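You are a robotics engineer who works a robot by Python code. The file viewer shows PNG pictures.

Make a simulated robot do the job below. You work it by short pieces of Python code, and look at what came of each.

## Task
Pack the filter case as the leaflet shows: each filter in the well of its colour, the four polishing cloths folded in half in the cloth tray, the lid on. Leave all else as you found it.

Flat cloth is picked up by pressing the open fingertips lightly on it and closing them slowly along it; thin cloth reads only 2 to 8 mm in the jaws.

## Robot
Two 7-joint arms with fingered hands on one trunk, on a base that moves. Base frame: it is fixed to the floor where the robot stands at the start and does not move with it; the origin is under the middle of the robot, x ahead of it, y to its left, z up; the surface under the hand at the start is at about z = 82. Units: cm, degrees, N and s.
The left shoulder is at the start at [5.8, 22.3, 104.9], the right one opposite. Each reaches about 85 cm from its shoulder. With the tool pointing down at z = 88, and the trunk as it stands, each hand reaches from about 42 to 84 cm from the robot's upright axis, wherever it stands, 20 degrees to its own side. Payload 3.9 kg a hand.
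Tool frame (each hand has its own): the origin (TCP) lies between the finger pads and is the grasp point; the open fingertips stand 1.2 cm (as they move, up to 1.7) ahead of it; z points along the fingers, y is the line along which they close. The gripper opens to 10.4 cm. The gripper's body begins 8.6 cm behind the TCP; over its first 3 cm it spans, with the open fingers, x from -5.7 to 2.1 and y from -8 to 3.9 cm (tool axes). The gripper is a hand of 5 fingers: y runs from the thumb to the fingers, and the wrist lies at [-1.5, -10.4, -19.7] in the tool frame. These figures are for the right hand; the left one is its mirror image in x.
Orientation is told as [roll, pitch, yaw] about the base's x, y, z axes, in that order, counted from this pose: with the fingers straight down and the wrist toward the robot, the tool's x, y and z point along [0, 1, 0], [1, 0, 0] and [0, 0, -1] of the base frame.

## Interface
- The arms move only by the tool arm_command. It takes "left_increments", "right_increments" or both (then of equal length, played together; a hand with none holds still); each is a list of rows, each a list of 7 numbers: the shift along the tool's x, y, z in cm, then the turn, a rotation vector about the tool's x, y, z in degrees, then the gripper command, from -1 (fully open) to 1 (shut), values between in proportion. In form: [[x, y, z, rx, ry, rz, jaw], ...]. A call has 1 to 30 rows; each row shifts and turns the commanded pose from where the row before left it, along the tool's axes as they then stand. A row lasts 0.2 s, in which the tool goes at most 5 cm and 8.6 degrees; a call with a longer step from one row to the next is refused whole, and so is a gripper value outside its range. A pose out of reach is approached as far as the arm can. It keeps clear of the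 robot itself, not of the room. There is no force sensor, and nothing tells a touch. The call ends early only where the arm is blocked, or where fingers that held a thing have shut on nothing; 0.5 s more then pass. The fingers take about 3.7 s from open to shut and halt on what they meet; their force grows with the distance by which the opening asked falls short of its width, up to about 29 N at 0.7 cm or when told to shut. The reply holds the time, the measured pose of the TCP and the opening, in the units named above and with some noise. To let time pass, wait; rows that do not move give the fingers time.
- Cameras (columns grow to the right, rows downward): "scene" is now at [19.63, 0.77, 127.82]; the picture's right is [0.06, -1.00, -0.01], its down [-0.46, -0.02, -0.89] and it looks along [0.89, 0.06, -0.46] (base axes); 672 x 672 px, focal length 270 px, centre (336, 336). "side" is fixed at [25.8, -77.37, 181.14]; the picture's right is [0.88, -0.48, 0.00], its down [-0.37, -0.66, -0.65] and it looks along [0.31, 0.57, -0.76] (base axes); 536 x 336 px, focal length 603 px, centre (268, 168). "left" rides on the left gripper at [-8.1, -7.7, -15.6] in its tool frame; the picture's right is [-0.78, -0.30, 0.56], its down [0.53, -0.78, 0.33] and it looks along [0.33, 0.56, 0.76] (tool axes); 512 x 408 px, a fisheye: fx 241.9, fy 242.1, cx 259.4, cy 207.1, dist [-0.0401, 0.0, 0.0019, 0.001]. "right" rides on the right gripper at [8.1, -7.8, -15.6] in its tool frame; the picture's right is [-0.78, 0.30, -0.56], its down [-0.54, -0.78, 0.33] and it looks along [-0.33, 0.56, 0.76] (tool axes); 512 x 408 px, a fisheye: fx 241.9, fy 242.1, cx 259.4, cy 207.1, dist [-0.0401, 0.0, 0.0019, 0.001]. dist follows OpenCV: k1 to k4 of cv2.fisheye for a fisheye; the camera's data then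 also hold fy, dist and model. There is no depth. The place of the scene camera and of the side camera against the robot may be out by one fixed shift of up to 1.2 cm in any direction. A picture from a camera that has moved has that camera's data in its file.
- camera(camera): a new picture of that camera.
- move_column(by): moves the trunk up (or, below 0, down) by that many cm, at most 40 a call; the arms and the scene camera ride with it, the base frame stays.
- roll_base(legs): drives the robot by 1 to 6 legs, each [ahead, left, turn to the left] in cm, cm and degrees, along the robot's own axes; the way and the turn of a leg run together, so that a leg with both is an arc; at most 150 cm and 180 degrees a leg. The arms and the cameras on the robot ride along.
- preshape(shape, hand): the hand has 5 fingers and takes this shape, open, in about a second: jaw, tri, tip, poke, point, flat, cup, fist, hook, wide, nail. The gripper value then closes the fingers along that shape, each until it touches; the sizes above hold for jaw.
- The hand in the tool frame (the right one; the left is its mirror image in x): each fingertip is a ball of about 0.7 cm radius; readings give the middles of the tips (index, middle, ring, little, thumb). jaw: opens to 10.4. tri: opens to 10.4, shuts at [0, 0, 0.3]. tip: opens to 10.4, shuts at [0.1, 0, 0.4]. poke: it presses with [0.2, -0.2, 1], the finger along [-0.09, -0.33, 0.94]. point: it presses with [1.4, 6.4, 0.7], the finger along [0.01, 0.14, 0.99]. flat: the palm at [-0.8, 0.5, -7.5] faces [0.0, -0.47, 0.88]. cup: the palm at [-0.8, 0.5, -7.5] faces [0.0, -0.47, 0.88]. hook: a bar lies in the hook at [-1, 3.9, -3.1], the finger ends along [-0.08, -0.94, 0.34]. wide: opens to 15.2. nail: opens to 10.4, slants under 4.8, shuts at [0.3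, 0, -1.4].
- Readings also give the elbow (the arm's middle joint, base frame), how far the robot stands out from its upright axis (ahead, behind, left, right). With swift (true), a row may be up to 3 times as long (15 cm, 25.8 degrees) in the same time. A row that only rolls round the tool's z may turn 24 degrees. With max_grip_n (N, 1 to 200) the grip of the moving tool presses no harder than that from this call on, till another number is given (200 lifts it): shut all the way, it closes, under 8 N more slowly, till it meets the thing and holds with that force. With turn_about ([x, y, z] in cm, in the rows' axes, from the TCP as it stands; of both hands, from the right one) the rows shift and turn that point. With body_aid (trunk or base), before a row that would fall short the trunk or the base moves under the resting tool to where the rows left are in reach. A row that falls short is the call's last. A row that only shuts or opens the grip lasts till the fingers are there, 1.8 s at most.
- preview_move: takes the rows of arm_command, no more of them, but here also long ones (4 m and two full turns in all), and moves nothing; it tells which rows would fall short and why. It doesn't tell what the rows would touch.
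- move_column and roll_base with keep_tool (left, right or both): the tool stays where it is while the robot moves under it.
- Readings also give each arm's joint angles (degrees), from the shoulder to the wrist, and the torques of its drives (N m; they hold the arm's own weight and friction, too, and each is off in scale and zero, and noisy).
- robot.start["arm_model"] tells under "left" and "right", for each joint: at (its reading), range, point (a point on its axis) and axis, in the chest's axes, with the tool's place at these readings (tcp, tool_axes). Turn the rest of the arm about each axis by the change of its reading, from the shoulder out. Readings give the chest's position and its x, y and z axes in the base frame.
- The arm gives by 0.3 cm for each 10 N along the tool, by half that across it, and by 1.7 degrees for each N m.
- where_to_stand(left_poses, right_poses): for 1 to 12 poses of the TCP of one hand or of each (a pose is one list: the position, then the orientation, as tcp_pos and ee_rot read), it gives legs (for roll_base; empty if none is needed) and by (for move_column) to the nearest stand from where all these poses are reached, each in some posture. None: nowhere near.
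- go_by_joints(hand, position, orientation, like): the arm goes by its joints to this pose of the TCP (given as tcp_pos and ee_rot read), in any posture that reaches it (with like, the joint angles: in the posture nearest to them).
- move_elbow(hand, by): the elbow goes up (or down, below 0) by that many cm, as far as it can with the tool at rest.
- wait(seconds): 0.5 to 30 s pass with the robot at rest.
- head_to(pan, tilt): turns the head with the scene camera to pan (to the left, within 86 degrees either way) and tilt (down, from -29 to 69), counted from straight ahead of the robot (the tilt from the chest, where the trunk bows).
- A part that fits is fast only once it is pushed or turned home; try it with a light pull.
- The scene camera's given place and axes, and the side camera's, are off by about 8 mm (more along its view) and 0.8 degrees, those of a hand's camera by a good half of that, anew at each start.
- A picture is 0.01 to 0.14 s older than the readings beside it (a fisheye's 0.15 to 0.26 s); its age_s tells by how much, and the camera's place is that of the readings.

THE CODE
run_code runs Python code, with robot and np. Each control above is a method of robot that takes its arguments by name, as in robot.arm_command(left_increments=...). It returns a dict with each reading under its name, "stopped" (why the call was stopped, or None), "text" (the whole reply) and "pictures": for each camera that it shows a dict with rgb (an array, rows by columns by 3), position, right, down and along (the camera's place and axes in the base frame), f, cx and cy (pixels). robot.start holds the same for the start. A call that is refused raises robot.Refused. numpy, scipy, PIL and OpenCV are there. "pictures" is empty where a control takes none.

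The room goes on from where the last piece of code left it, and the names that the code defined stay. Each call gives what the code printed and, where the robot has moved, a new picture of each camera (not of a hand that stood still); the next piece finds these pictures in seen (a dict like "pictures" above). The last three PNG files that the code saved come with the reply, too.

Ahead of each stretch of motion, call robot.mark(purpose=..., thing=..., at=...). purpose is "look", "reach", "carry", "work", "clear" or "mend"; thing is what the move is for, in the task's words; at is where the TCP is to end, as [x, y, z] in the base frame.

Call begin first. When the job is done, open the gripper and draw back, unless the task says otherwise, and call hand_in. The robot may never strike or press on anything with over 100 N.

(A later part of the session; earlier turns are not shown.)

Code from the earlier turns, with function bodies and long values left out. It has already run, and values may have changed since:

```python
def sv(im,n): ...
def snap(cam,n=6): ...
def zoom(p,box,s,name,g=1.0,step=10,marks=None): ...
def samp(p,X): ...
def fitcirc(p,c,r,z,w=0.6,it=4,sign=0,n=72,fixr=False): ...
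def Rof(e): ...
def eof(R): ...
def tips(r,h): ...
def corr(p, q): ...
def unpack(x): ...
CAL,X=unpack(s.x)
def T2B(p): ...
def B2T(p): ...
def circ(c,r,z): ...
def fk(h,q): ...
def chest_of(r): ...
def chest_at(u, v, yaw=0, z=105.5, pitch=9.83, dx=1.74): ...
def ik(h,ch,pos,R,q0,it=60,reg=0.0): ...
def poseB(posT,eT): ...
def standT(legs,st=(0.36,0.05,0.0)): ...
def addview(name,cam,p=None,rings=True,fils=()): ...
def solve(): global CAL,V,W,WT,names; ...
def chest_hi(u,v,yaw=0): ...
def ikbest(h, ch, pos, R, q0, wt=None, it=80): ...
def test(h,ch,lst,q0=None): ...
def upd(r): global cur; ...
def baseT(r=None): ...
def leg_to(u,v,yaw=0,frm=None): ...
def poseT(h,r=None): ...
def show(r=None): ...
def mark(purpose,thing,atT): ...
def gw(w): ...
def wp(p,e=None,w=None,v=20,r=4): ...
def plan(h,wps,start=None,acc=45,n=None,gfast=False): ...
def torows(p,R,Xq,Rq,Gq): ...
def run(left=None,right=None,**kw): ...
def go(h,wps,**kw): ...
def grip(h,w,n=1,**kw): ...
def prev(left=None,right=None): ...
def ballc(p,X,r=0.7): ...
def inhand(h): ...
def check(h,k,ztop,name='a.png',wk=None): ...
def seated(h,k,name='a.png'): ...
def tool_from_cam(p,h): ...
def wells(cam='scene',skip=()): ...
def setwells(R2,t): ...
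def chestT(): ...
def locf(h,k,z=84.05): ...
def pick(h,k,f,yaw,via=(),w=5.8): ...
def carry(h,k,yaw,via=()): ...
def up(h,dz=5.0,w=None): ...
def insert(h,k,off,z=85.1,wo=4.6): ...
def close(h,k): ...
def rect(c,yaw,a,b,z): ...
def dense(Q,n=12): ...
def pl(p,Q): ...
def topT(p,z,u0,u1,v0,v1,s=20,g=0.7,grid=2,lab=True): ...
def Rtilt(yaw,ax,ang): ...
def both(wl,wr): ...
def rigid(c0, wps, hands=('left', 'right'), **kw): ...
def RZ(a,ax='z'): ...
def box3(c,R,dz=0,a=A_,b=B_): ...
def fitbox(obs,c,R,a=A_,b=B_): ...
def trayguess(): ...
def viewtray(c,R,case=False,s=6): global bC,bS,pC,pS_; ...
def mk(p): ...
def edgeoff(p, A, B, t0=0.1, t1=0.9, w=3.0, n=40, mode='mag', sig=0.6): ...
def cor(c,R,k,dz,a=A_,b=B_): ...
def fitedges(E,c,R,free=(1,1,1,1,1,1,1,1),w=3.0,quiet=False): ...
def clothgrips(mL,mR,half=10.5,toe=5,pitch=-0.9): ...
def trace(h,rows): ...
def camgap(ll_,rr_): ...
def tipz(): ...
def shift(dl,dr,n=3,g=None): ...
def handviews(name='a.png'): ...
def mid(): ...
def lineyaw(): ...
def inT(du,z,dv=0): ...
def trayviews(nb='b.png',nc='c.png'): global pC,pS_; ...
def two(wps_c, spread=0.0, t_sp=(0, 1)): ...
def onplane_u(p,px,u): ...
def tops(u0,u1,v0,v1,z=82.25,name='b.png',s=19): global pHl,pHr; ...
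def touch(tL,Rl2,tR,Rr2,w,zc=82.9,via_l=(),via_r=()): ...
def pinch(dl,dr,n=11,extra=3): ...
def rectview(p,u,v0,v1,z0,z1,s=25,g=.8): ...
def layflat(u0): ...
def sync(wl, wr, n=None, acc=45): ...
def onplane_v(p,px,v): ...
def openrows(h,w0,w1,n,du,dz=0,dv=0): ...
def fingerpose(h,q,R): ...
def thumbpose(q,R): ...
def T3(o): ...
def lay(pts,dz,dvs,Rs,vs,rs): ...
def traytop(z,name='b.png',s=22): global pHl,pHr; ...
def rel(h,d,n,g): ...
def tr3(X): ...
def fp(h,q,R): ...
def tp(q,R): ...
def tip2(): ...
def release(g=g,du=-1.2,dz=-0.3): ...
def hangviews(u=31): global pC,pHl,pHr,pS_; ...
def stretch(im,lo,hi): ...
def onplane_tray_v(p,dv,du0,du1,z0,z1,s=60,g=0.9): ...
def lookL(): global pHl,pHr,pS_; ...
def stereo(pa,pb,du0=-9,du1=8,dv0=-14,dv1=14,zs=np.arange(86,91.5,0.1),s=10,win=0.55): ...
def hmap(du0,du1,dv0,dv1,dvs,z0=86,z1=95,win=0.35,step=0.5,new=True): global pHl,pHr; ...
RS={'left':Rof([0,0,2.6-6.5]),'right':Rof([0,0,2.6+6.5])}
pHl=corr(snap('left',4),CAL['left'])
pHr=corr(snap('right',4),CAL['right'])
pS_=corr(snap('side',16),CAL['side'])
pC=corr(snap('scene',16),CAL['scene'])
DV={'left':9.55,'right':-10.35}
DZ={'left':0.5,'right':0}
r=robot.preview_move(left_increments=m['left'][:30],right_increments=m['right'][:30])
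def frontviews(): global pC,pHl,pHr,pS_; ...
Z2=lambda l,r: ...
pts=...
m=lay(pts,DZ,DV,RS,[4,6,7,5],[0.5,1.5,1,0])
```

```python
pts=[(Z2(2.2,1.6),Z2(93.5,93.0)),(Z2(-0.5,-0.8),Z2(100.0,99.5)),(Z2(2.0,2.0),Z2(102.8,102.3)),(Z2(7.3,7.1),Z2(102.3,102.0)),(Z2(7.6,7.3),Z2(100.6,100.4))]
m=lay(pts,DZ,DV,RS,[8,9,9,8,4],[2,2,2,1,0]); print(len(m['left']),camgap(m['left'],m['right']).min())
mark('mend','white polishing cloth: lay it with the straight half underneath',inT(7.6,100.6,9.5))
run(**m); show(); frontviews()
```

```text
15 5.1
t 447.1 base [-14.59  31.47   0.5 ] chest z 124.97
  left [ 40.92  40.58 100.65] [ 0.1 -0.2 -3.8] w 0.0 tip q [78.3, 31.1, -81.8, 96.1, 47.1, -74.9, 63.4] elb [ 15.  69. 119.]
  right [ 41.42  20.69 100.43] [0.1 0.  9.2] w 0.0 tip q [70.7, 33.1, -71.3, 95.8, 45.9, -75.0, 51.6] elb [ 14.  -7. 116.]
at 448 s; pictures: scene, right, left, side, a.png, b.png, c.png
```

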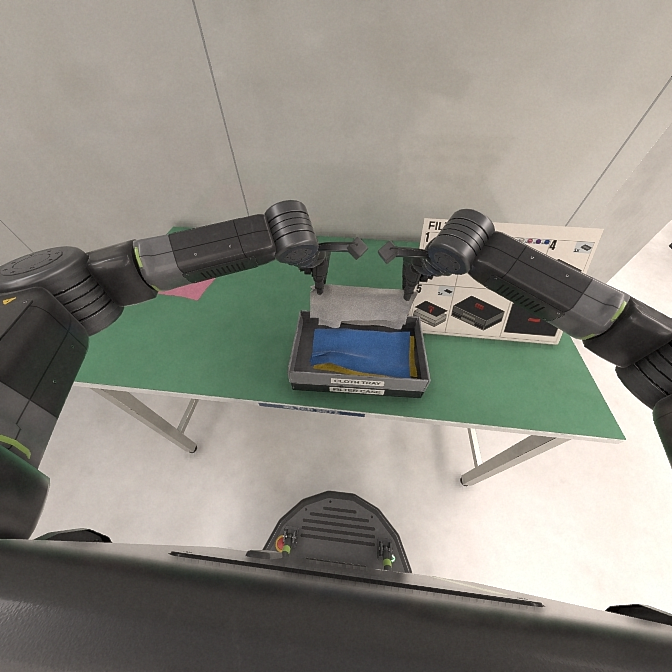

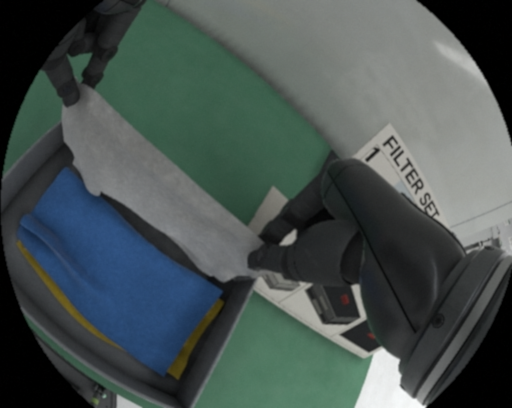

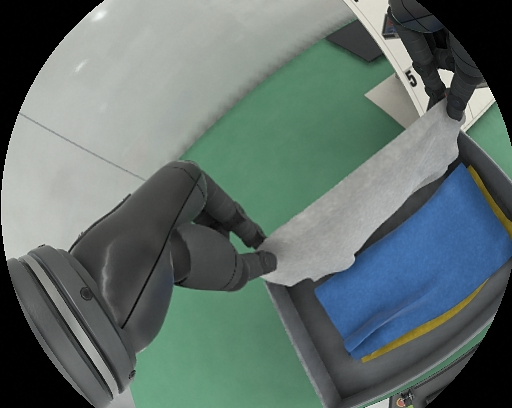

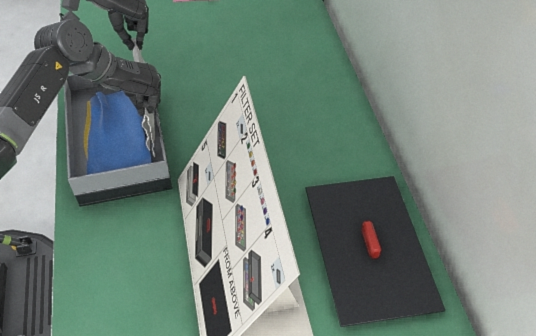

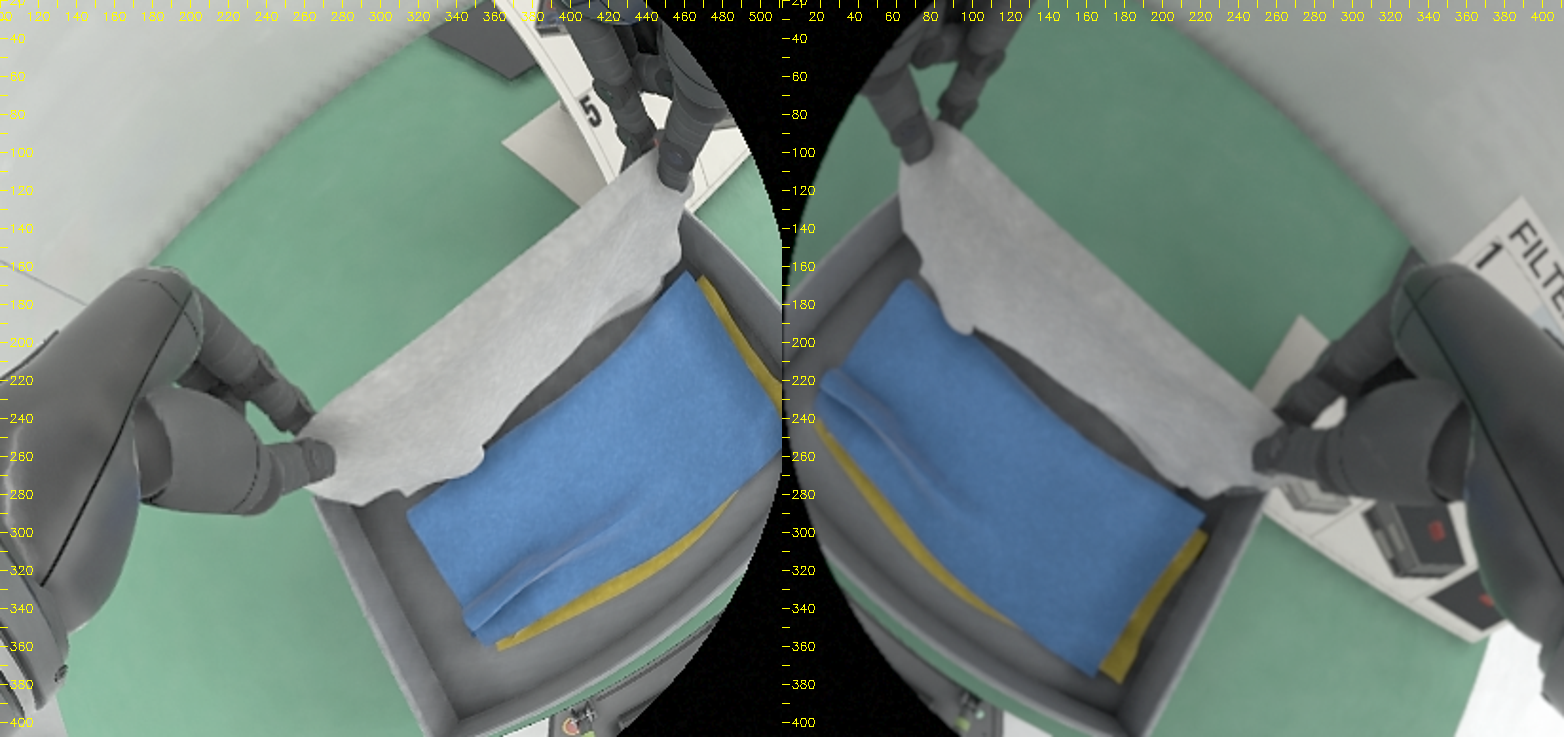

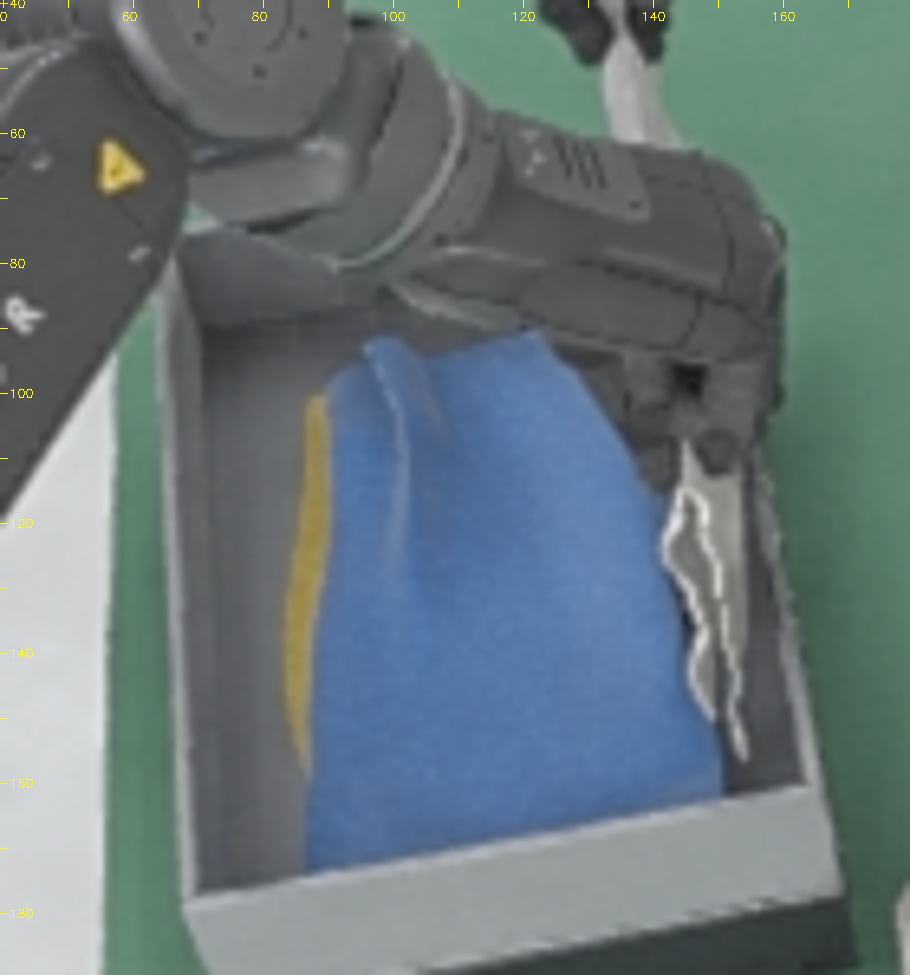

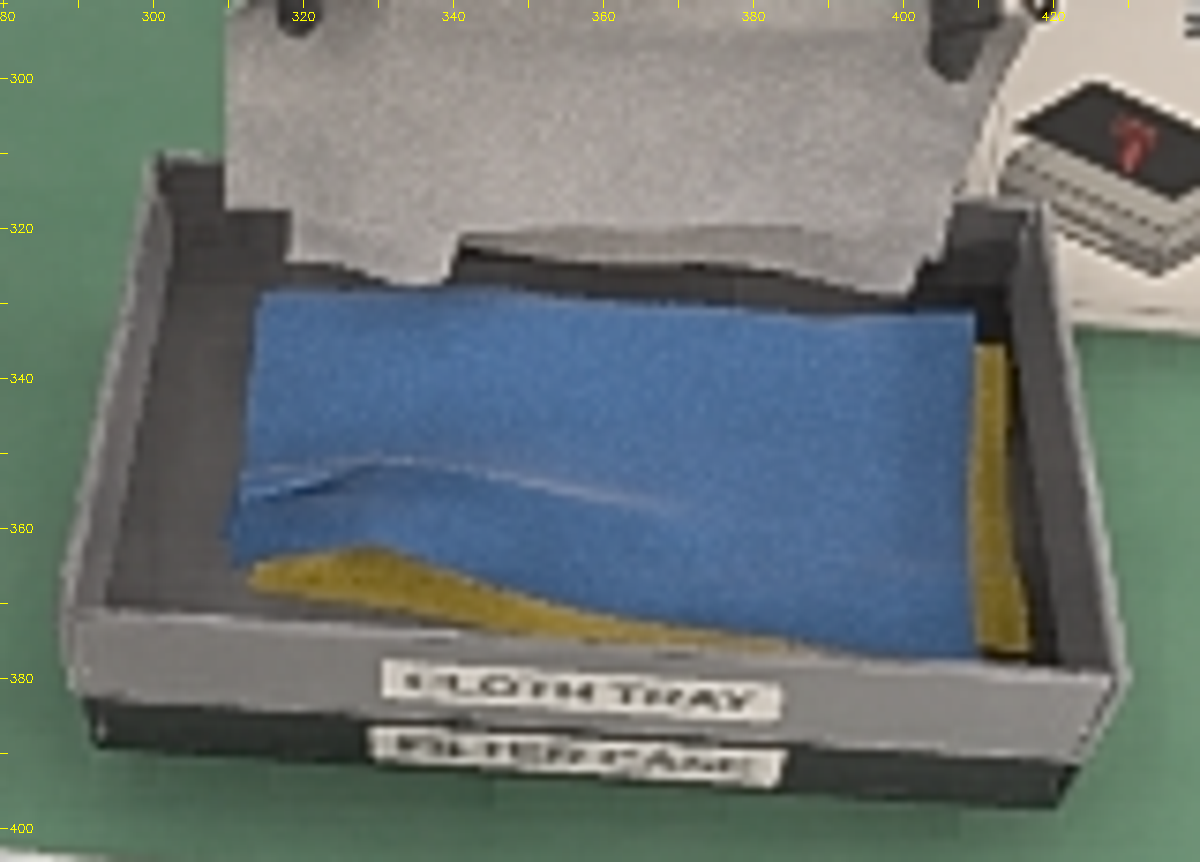

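```python
pHl=corr(snap('left',20),CAL['left']); pHr=corr(snap('right',20),CAL['right']); pC=corr(snap('scene',20),CAL['scene'])
def enh(p,box,s,lo,hi):
    q=dict(p); q['rgb']=np.clip((p['rgb'].astype(float)-lo)/(hi-lo)*255,0,255).astype(np.uint8); return zoom(q,box,s,None,1.0)
print(pHl['rgb'][250,320],pHr['rgb'][160,100],pC['rgb'][310,340])
sv(np.hstack([enh(pHl,(280,215,390,300),7,110,200),enh(pHr,(50,130,160,215),7,80,160)]),'a.png')
sv(enh(pC,(300,280,420,335),11,110,190),'b.png')
```

```text
[157 159 157] [115 116 116] [156 148 142]
at 448 s; pictures: a.png, b.png
```

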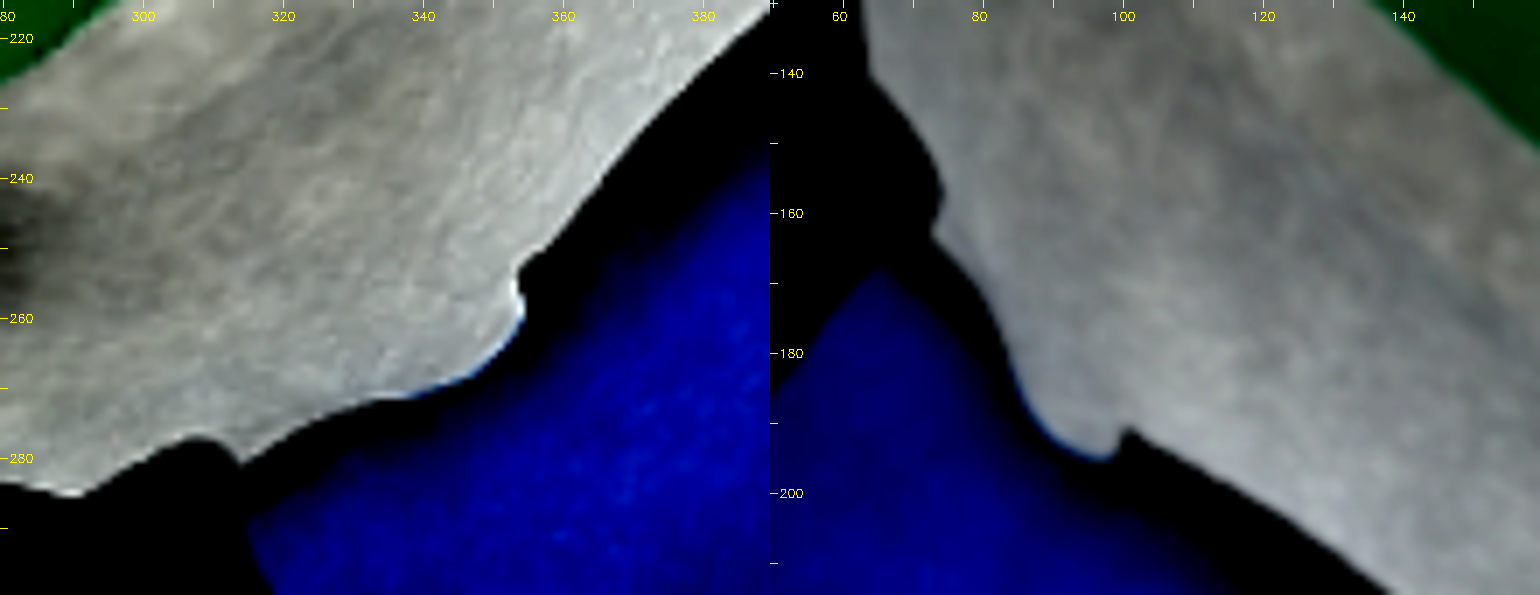

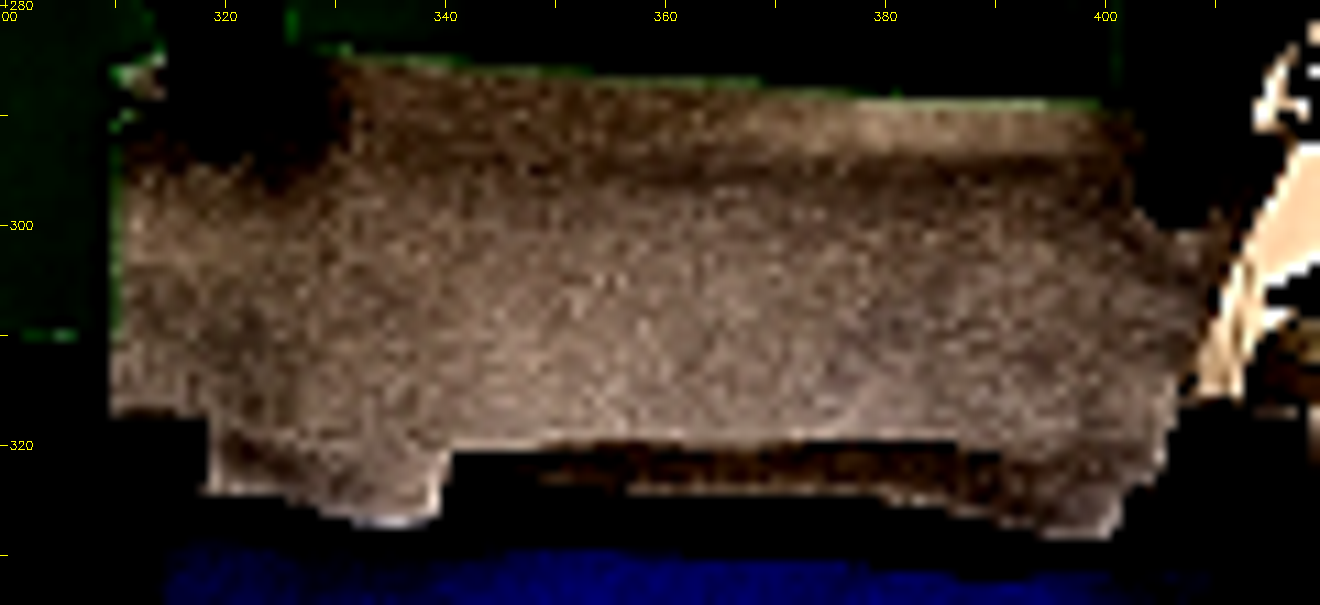

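```python
pts=[(Z2(6.5,6.2),Z2(99.0,98.7)),(Z2(3.4,3.1),Z2(97.8,97.3))]
m=lay(pts,DZ,DV,RS,[5,5],[0.8,0]); print(len(m['left']),camgap(m['left'],m['right']).min())
mark('carry','white polishing cloth, folded, into the cloth tray',inT(3.4,97.8,9.5))
run(**m); show(); frontviews()
```

```text
6 5.1
t 450.0 base [-14.59  31.47   0.5 ] chest z 124.91
  left [36.62 40.35 97.79] [-0.4 -0.2 -3.8] w 0.0 tip q [75.2, 34.1, -84.4, 105.2, 42.6, -76.0, 70.7] elb [ 14.  70. 118.]
  right [37.26 20.34 97.27] [-0.4  0.   9.1] w 0.0 tip q [66.8, 37.0, -74.0, 104.9, 41.2, -75.4, 57.8] elb [ 12.  -9. 115.]
at 451 s; pictures: scene, right, left, side, a.png, b.png, c.png
```

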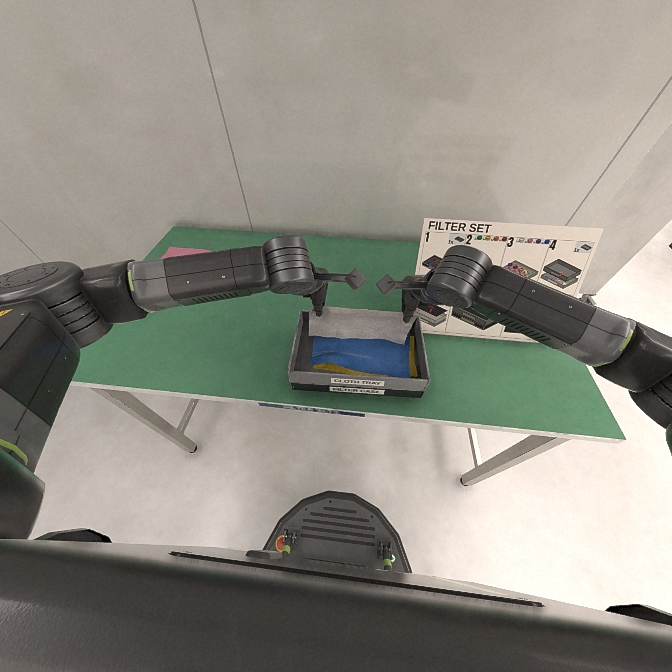

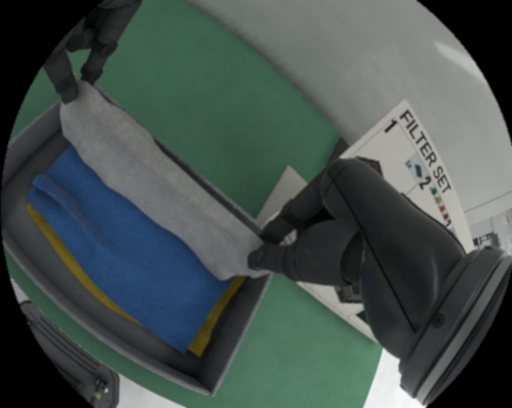

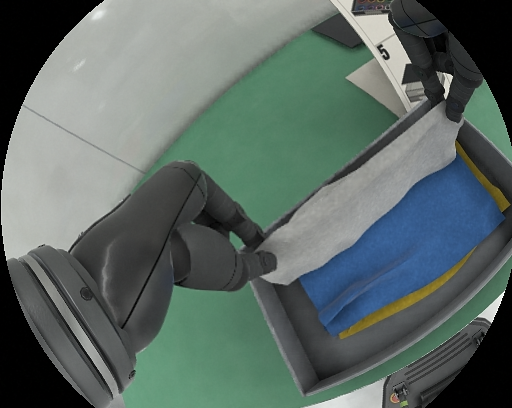

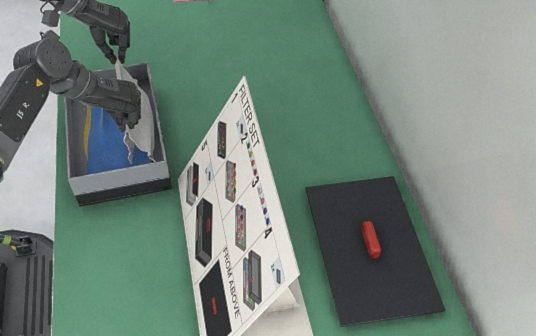

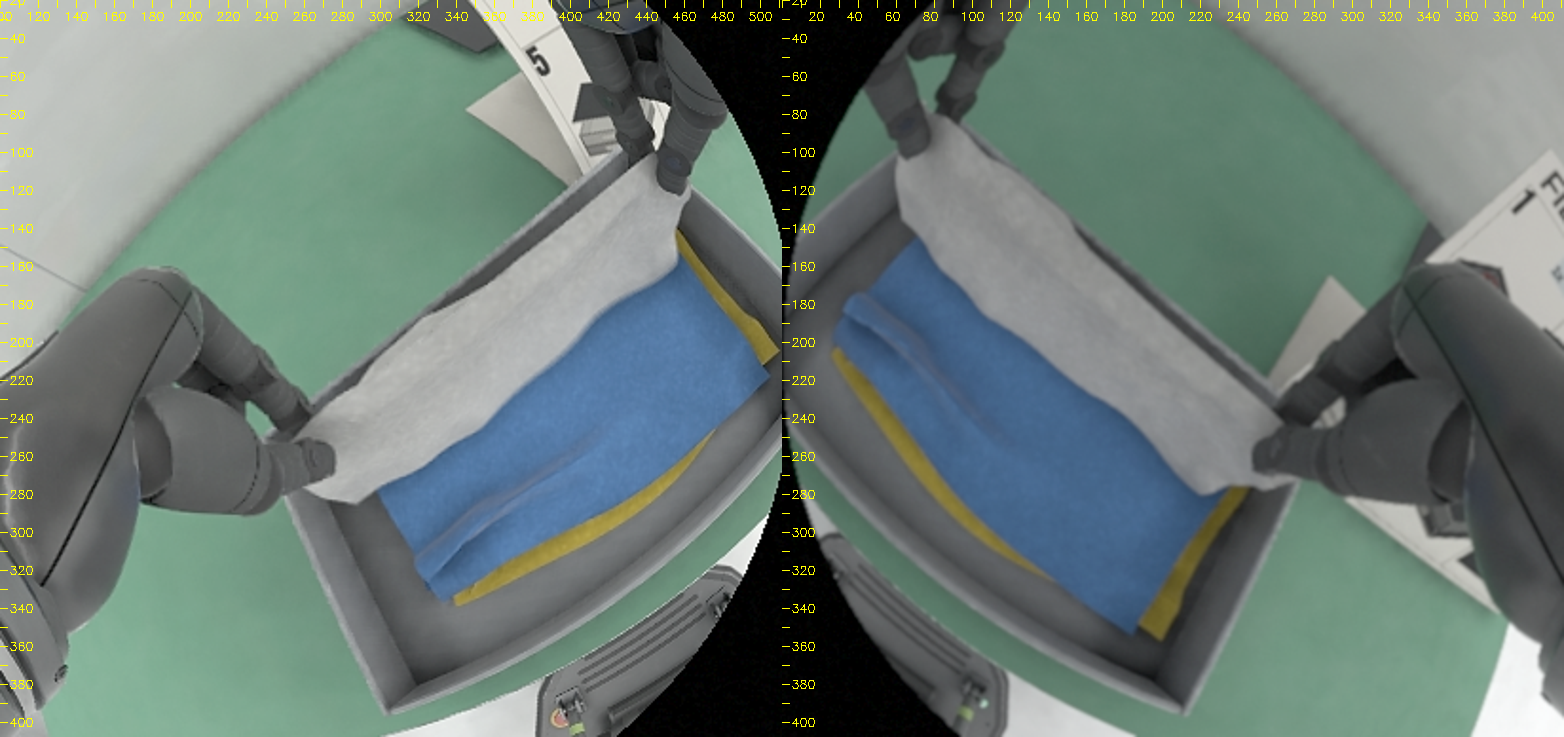

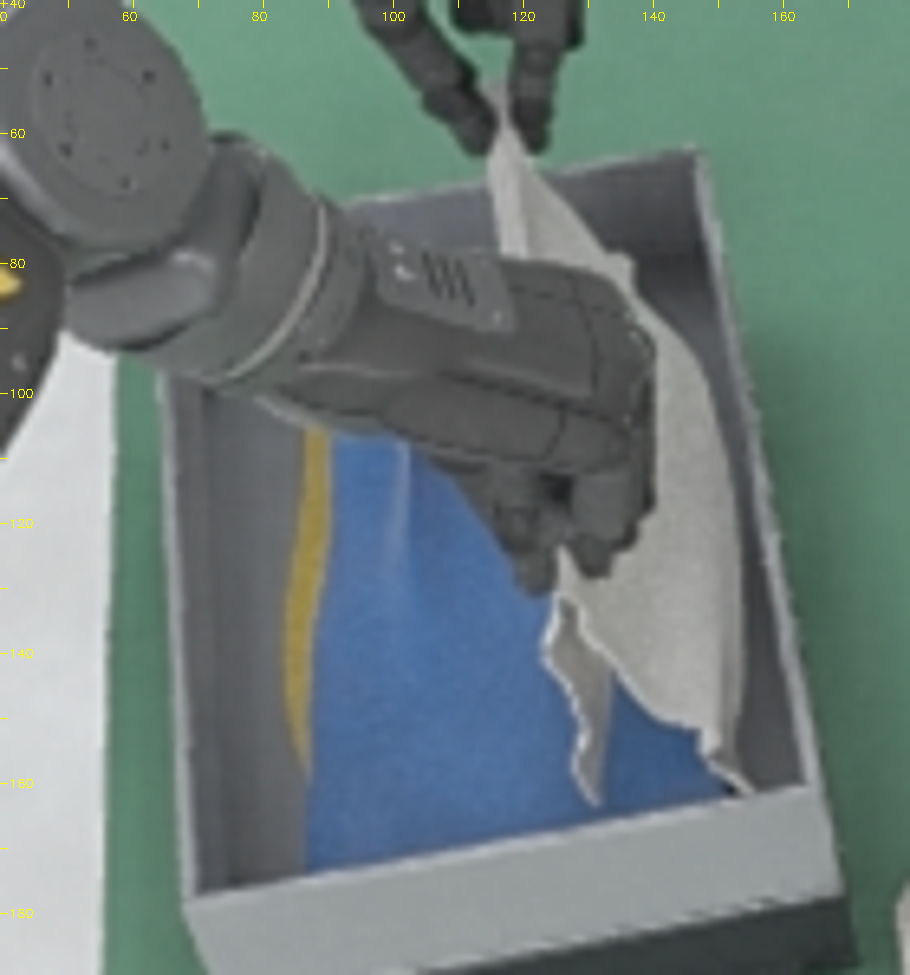

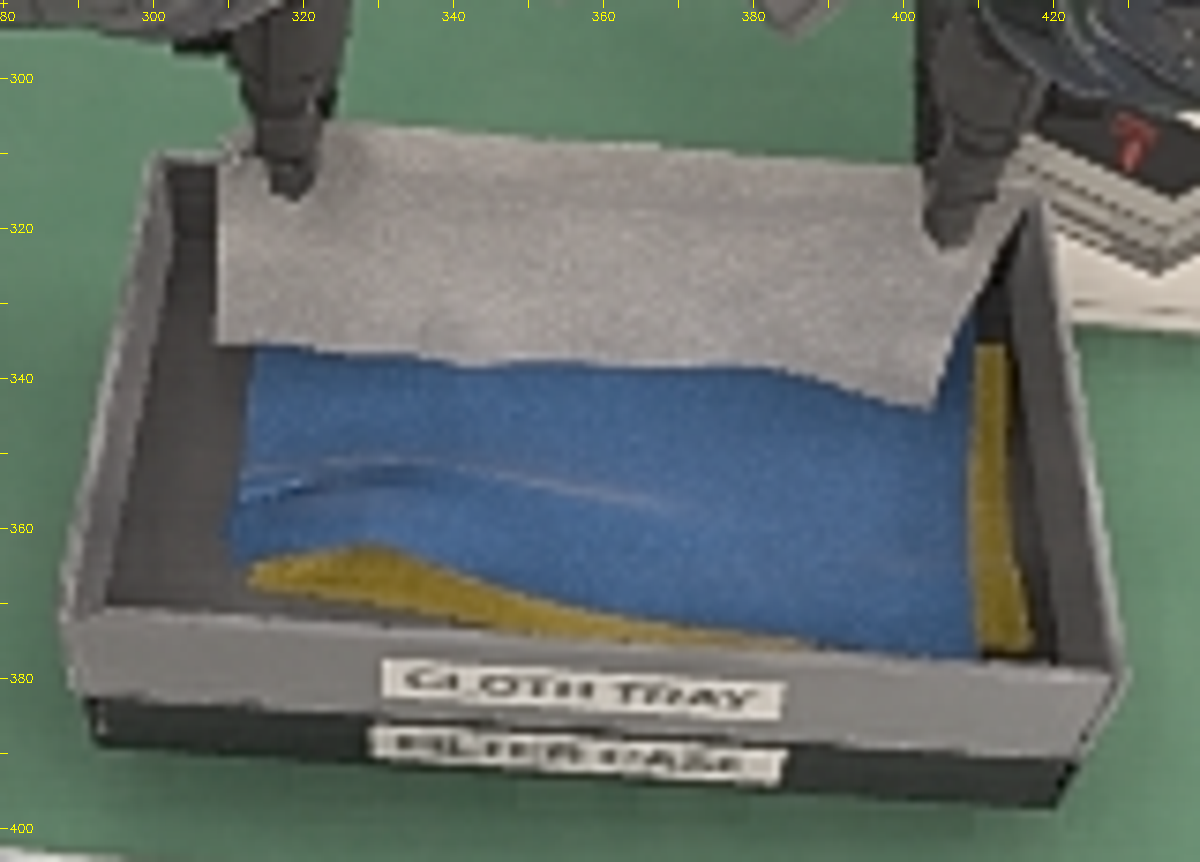

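```python
pts=[(Z2(4.7,4.6),Z2(97.4,96.5)),(Z2(2.3,2.2),Z2(96.3,95.4)),(Z2(-1.2,-1.2),Z2(94.3,93.5)),(Z2(-3.7,-3.6),Z2(92.2,91.3)),(Z2(-4.3,-4.2),Z2(90.7,89.6))]
m=lay(pts,DZ,DV,RS,[4,5,7,7,4],[0.3,1.2,1.5,1,0]); print(len(m['left']),camgap(m['left'],m['right']).min())
mark('carry','white polishing cloth, folded, into the cloth tray',inT(-4.3,90.7,9.5))
run(**m); show(); traytop(87.6,'b.png'); trayviews('a.png','c.png')
```

```text
13 5.1
t 454.2 base [-14.59  31.47   0.5 ] chest z 125.02
  left [28.86 39.94 90.75] [ 0.1  0.5 -3.9] w 0.0 tip q [65.9, 36.3, -90.1, 116.1, 29.8, -78.6, 81.5] elb [ 12.  71. 114.]
  right [29.95 20.14 89.52] [ 0.1 -0.   9.1] w 0.0 tip q [55.3, 41.4, -78.7, 115.0, 27.7, -73.2, 67.6] elb [  8. -11. 111.]
at 454 s; pictures: scene, right, left, side, b.png, a.png, c.png
```

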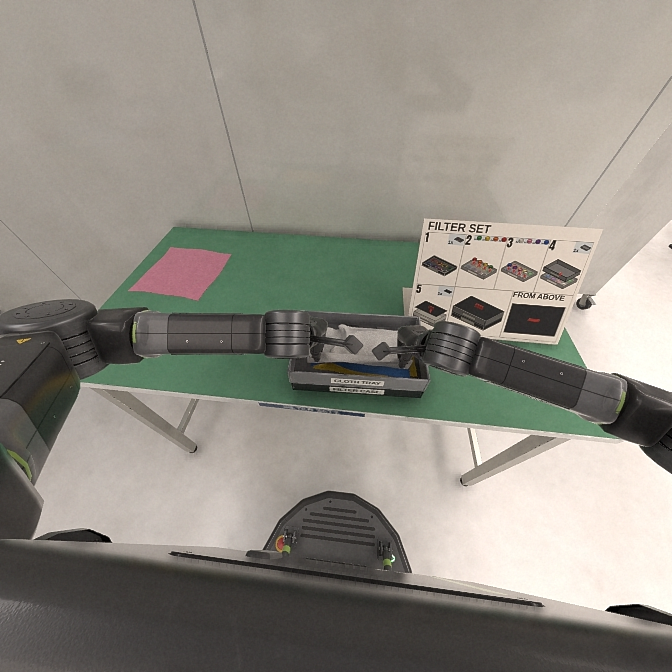

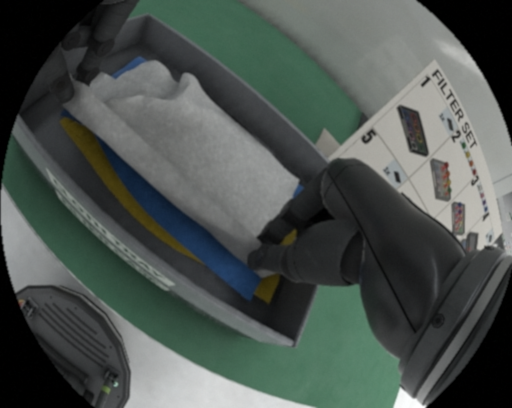

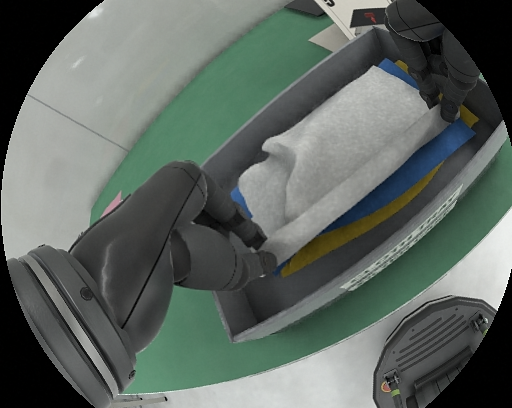

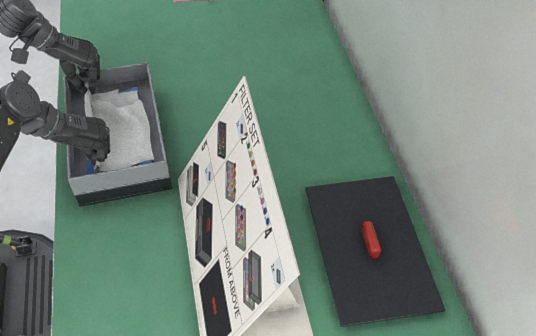

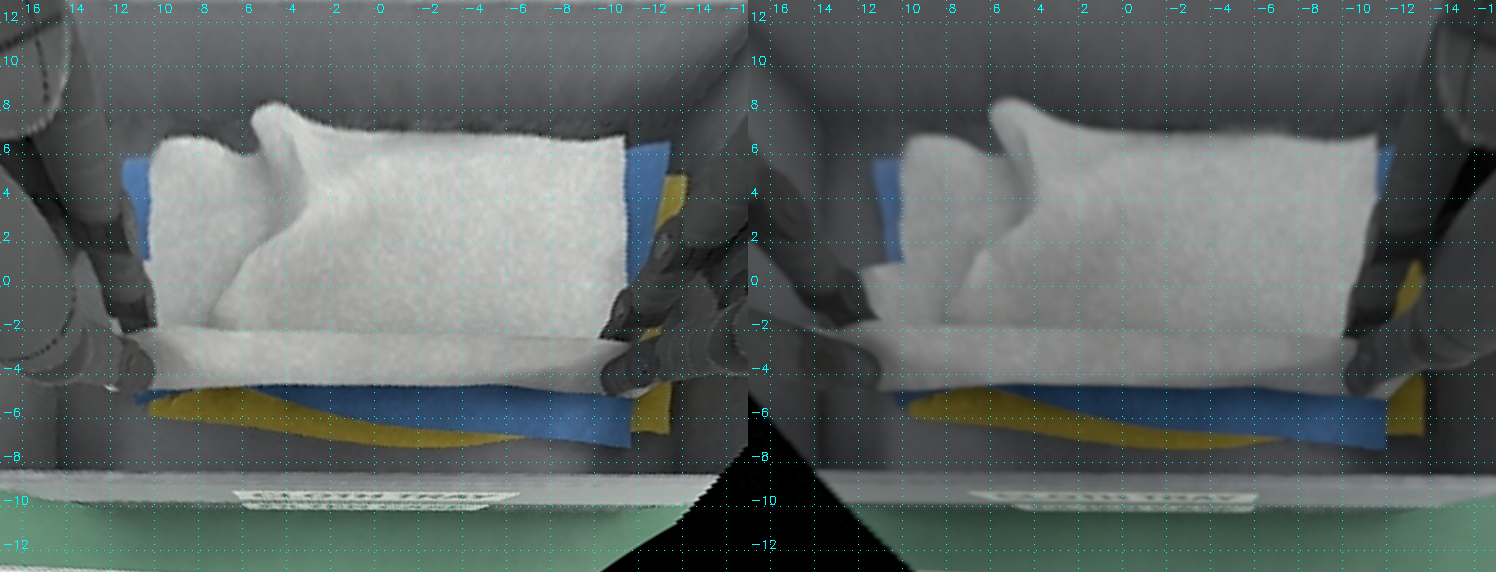

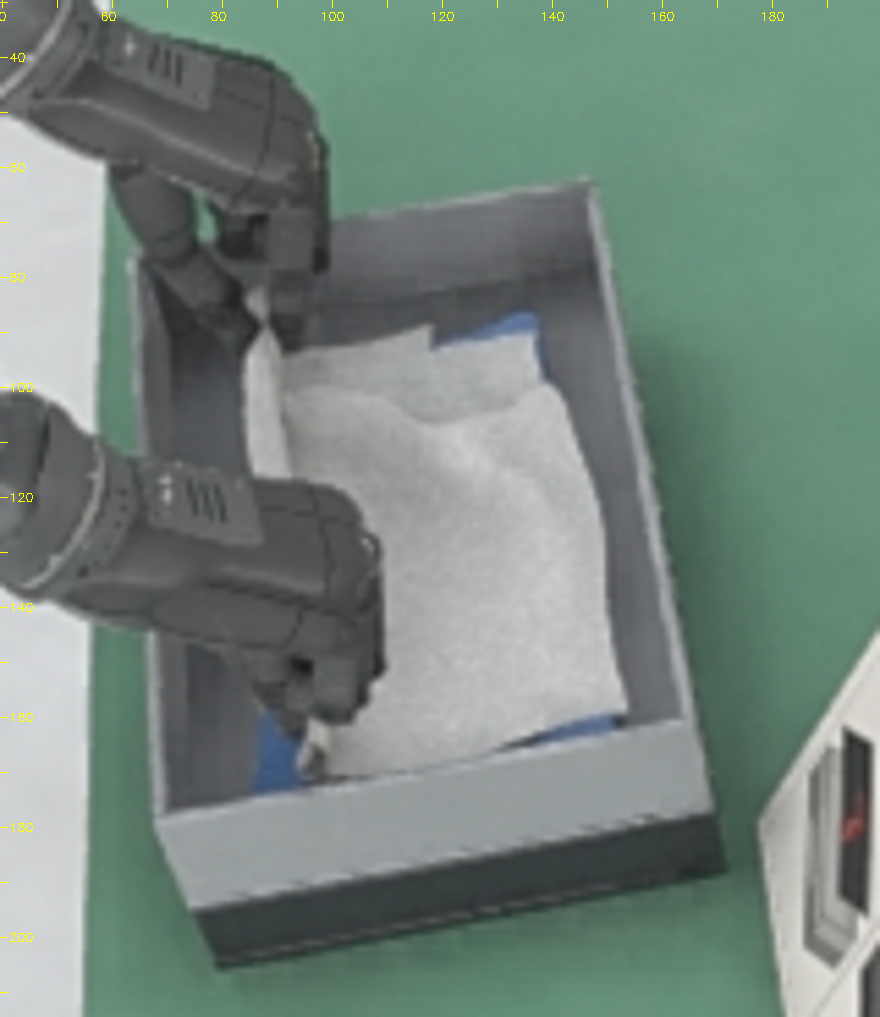

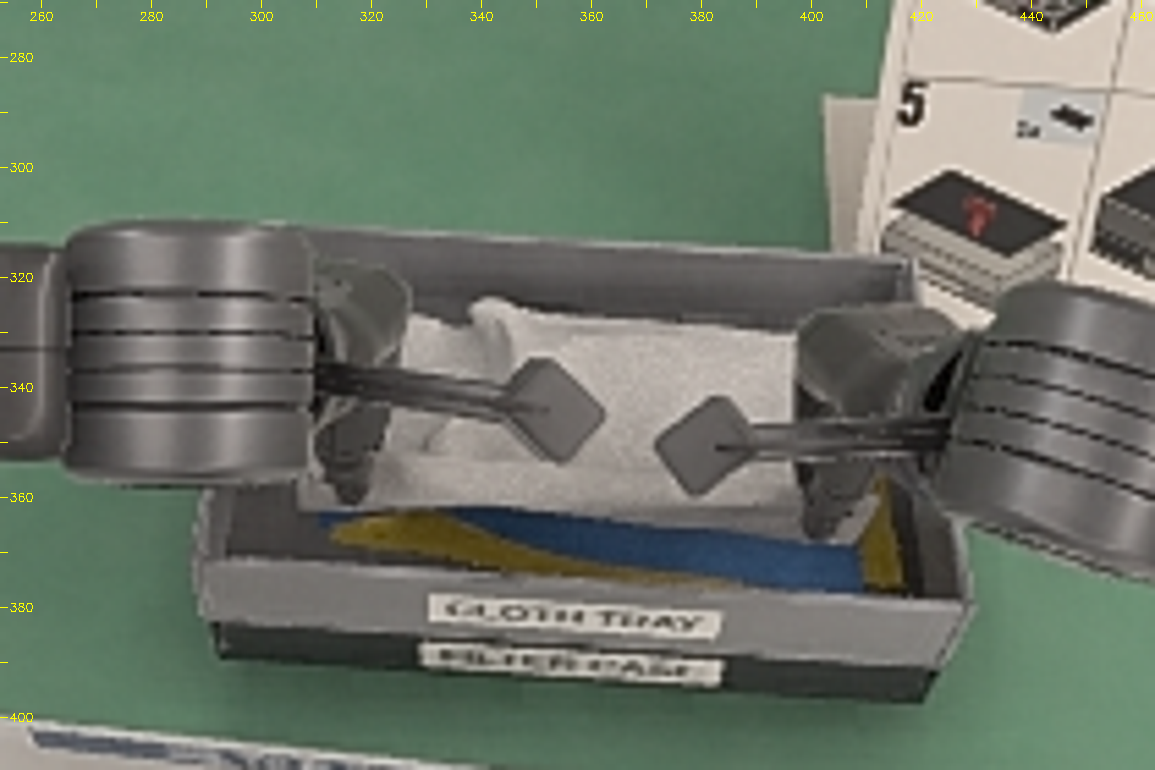

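```python
pS_=corr(snap('side',16),CAL['side']); pHl=corr(snap('left',10),CAL['left']); pHr=corr(snap('right',10),CAL['right'])
sv(np.vstack([onplane_tray_v(pS_,11.8,-9,9,85.5,92),onplane_tray_v(pS_,-11.3,-9,9,85.5,92)]),'a.png')
sv(np.hstack([zoom(pHr,(50,40,210,160),5,None,0.8),zoom(pHl,(200,120,360,280),3.75,None,0.8)]),'b.png')
zoom(pS_,(82,145,162,182),15,'c.png',0.9)
```

```text
at 454 s; pictures: a.png, b.png, c.png
```

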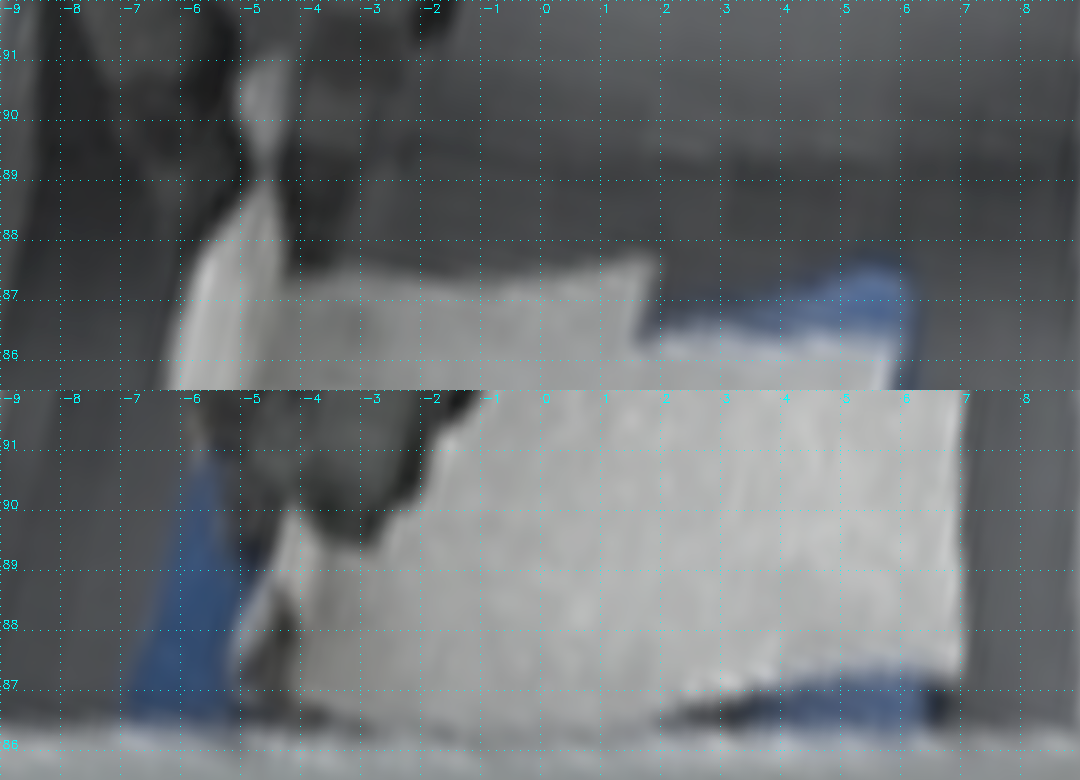

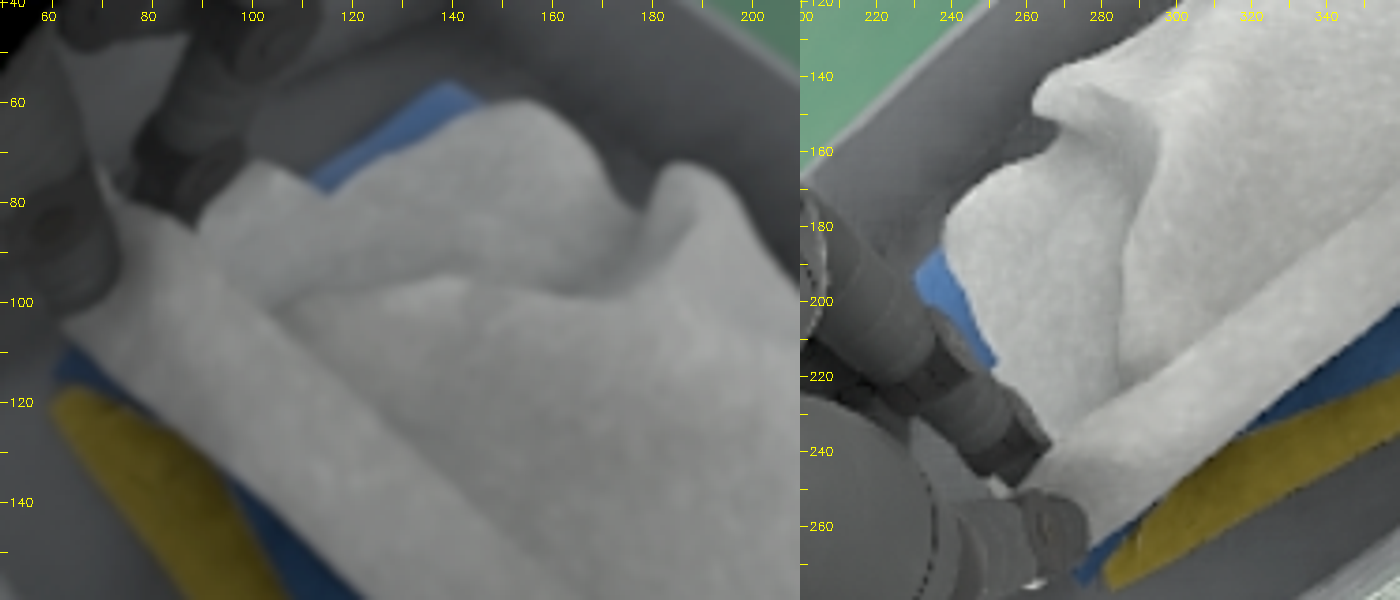

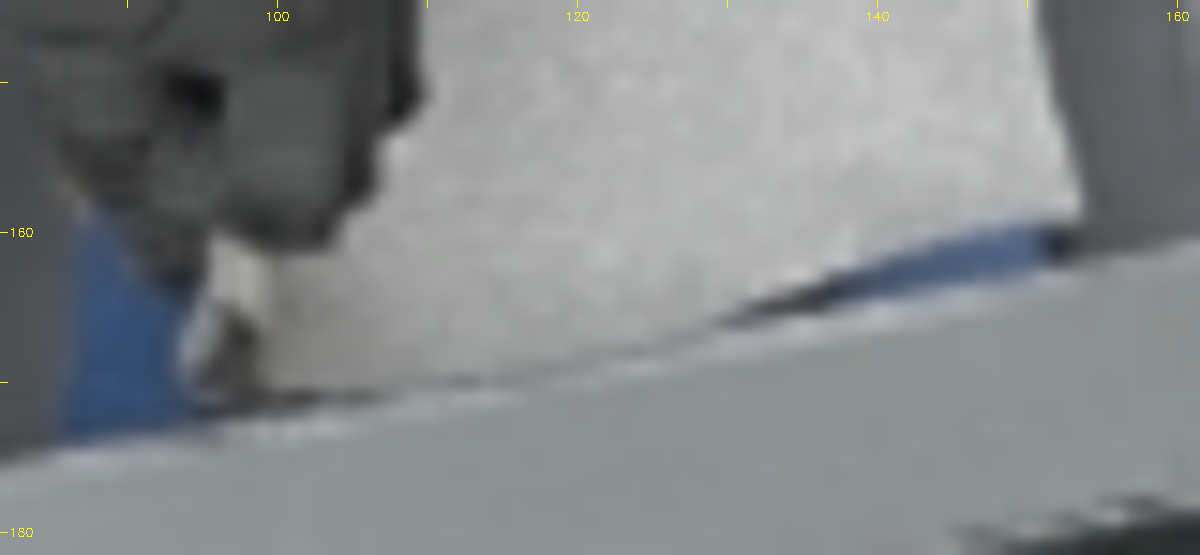

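```python
W={}
for h,sg,dv in (('left',1,9.55),('right',-1,-10.35)):
    dz=0.5 if h=='left' else 0
    W[h]=[wp(inT(-3.4,93.5+dz,dv),RS[h],v=8,r=2),wp(inT(-1.5,100+dz,dv+sg*0.2),RS[h],v=9,r=2),wp(inT(-3.0,103+dz/2,dv+sg*0.5),RS[h],v=6)]
m=sync(W['left'],W['right']); mark('mend','white polishing cloth: pull its ripple out',inT(-3,103.2,10))
run(**m); show(); tip2(); frontviews()
```

```text
t 456.7 base [-14.59  31.47   0.5 ] chest z 125.01
  left [ 30.19  40.38 103.31] [ 0.1  0.  -4.1] w 0.0 tip q [78.3, 37.4, -80.3, 120.4, 47.0, -88.1, 75.8] elb [ 13.  72. 120.]
  right [ 31.15  19.82 103.1 ] [0.3 0.  9.3] w 0.0 tip q [69.3, 42.0, -69.6, 120.3, 46.3, -85.8, 62.8] elb [ 11. -11. 117.]
   left tips [[30.83, 40.12, 102.75], [29.37, 40.42, 103.04]] tool [[-0.22, 0.66, 0.56], [-0.02, -0.82, 0.27]] w 0.0 tq [15.1, 3.71, 5.57, -1.41, -0.75, -0.7, -0.18]
   right tips [[32.01, 20.09, 102.62], [30.63, 19.78, 102.7]] tool [[0.13, 0.89, 0.48], [0.04, -0.52, 0.4]] w 0.0 tq [13.78, 3.05, 6.29, 0.28, -0.91, -0.9, -0.21]
at 458 s; pictures: scene, right, left, side, a.png, b.png, c.png
```

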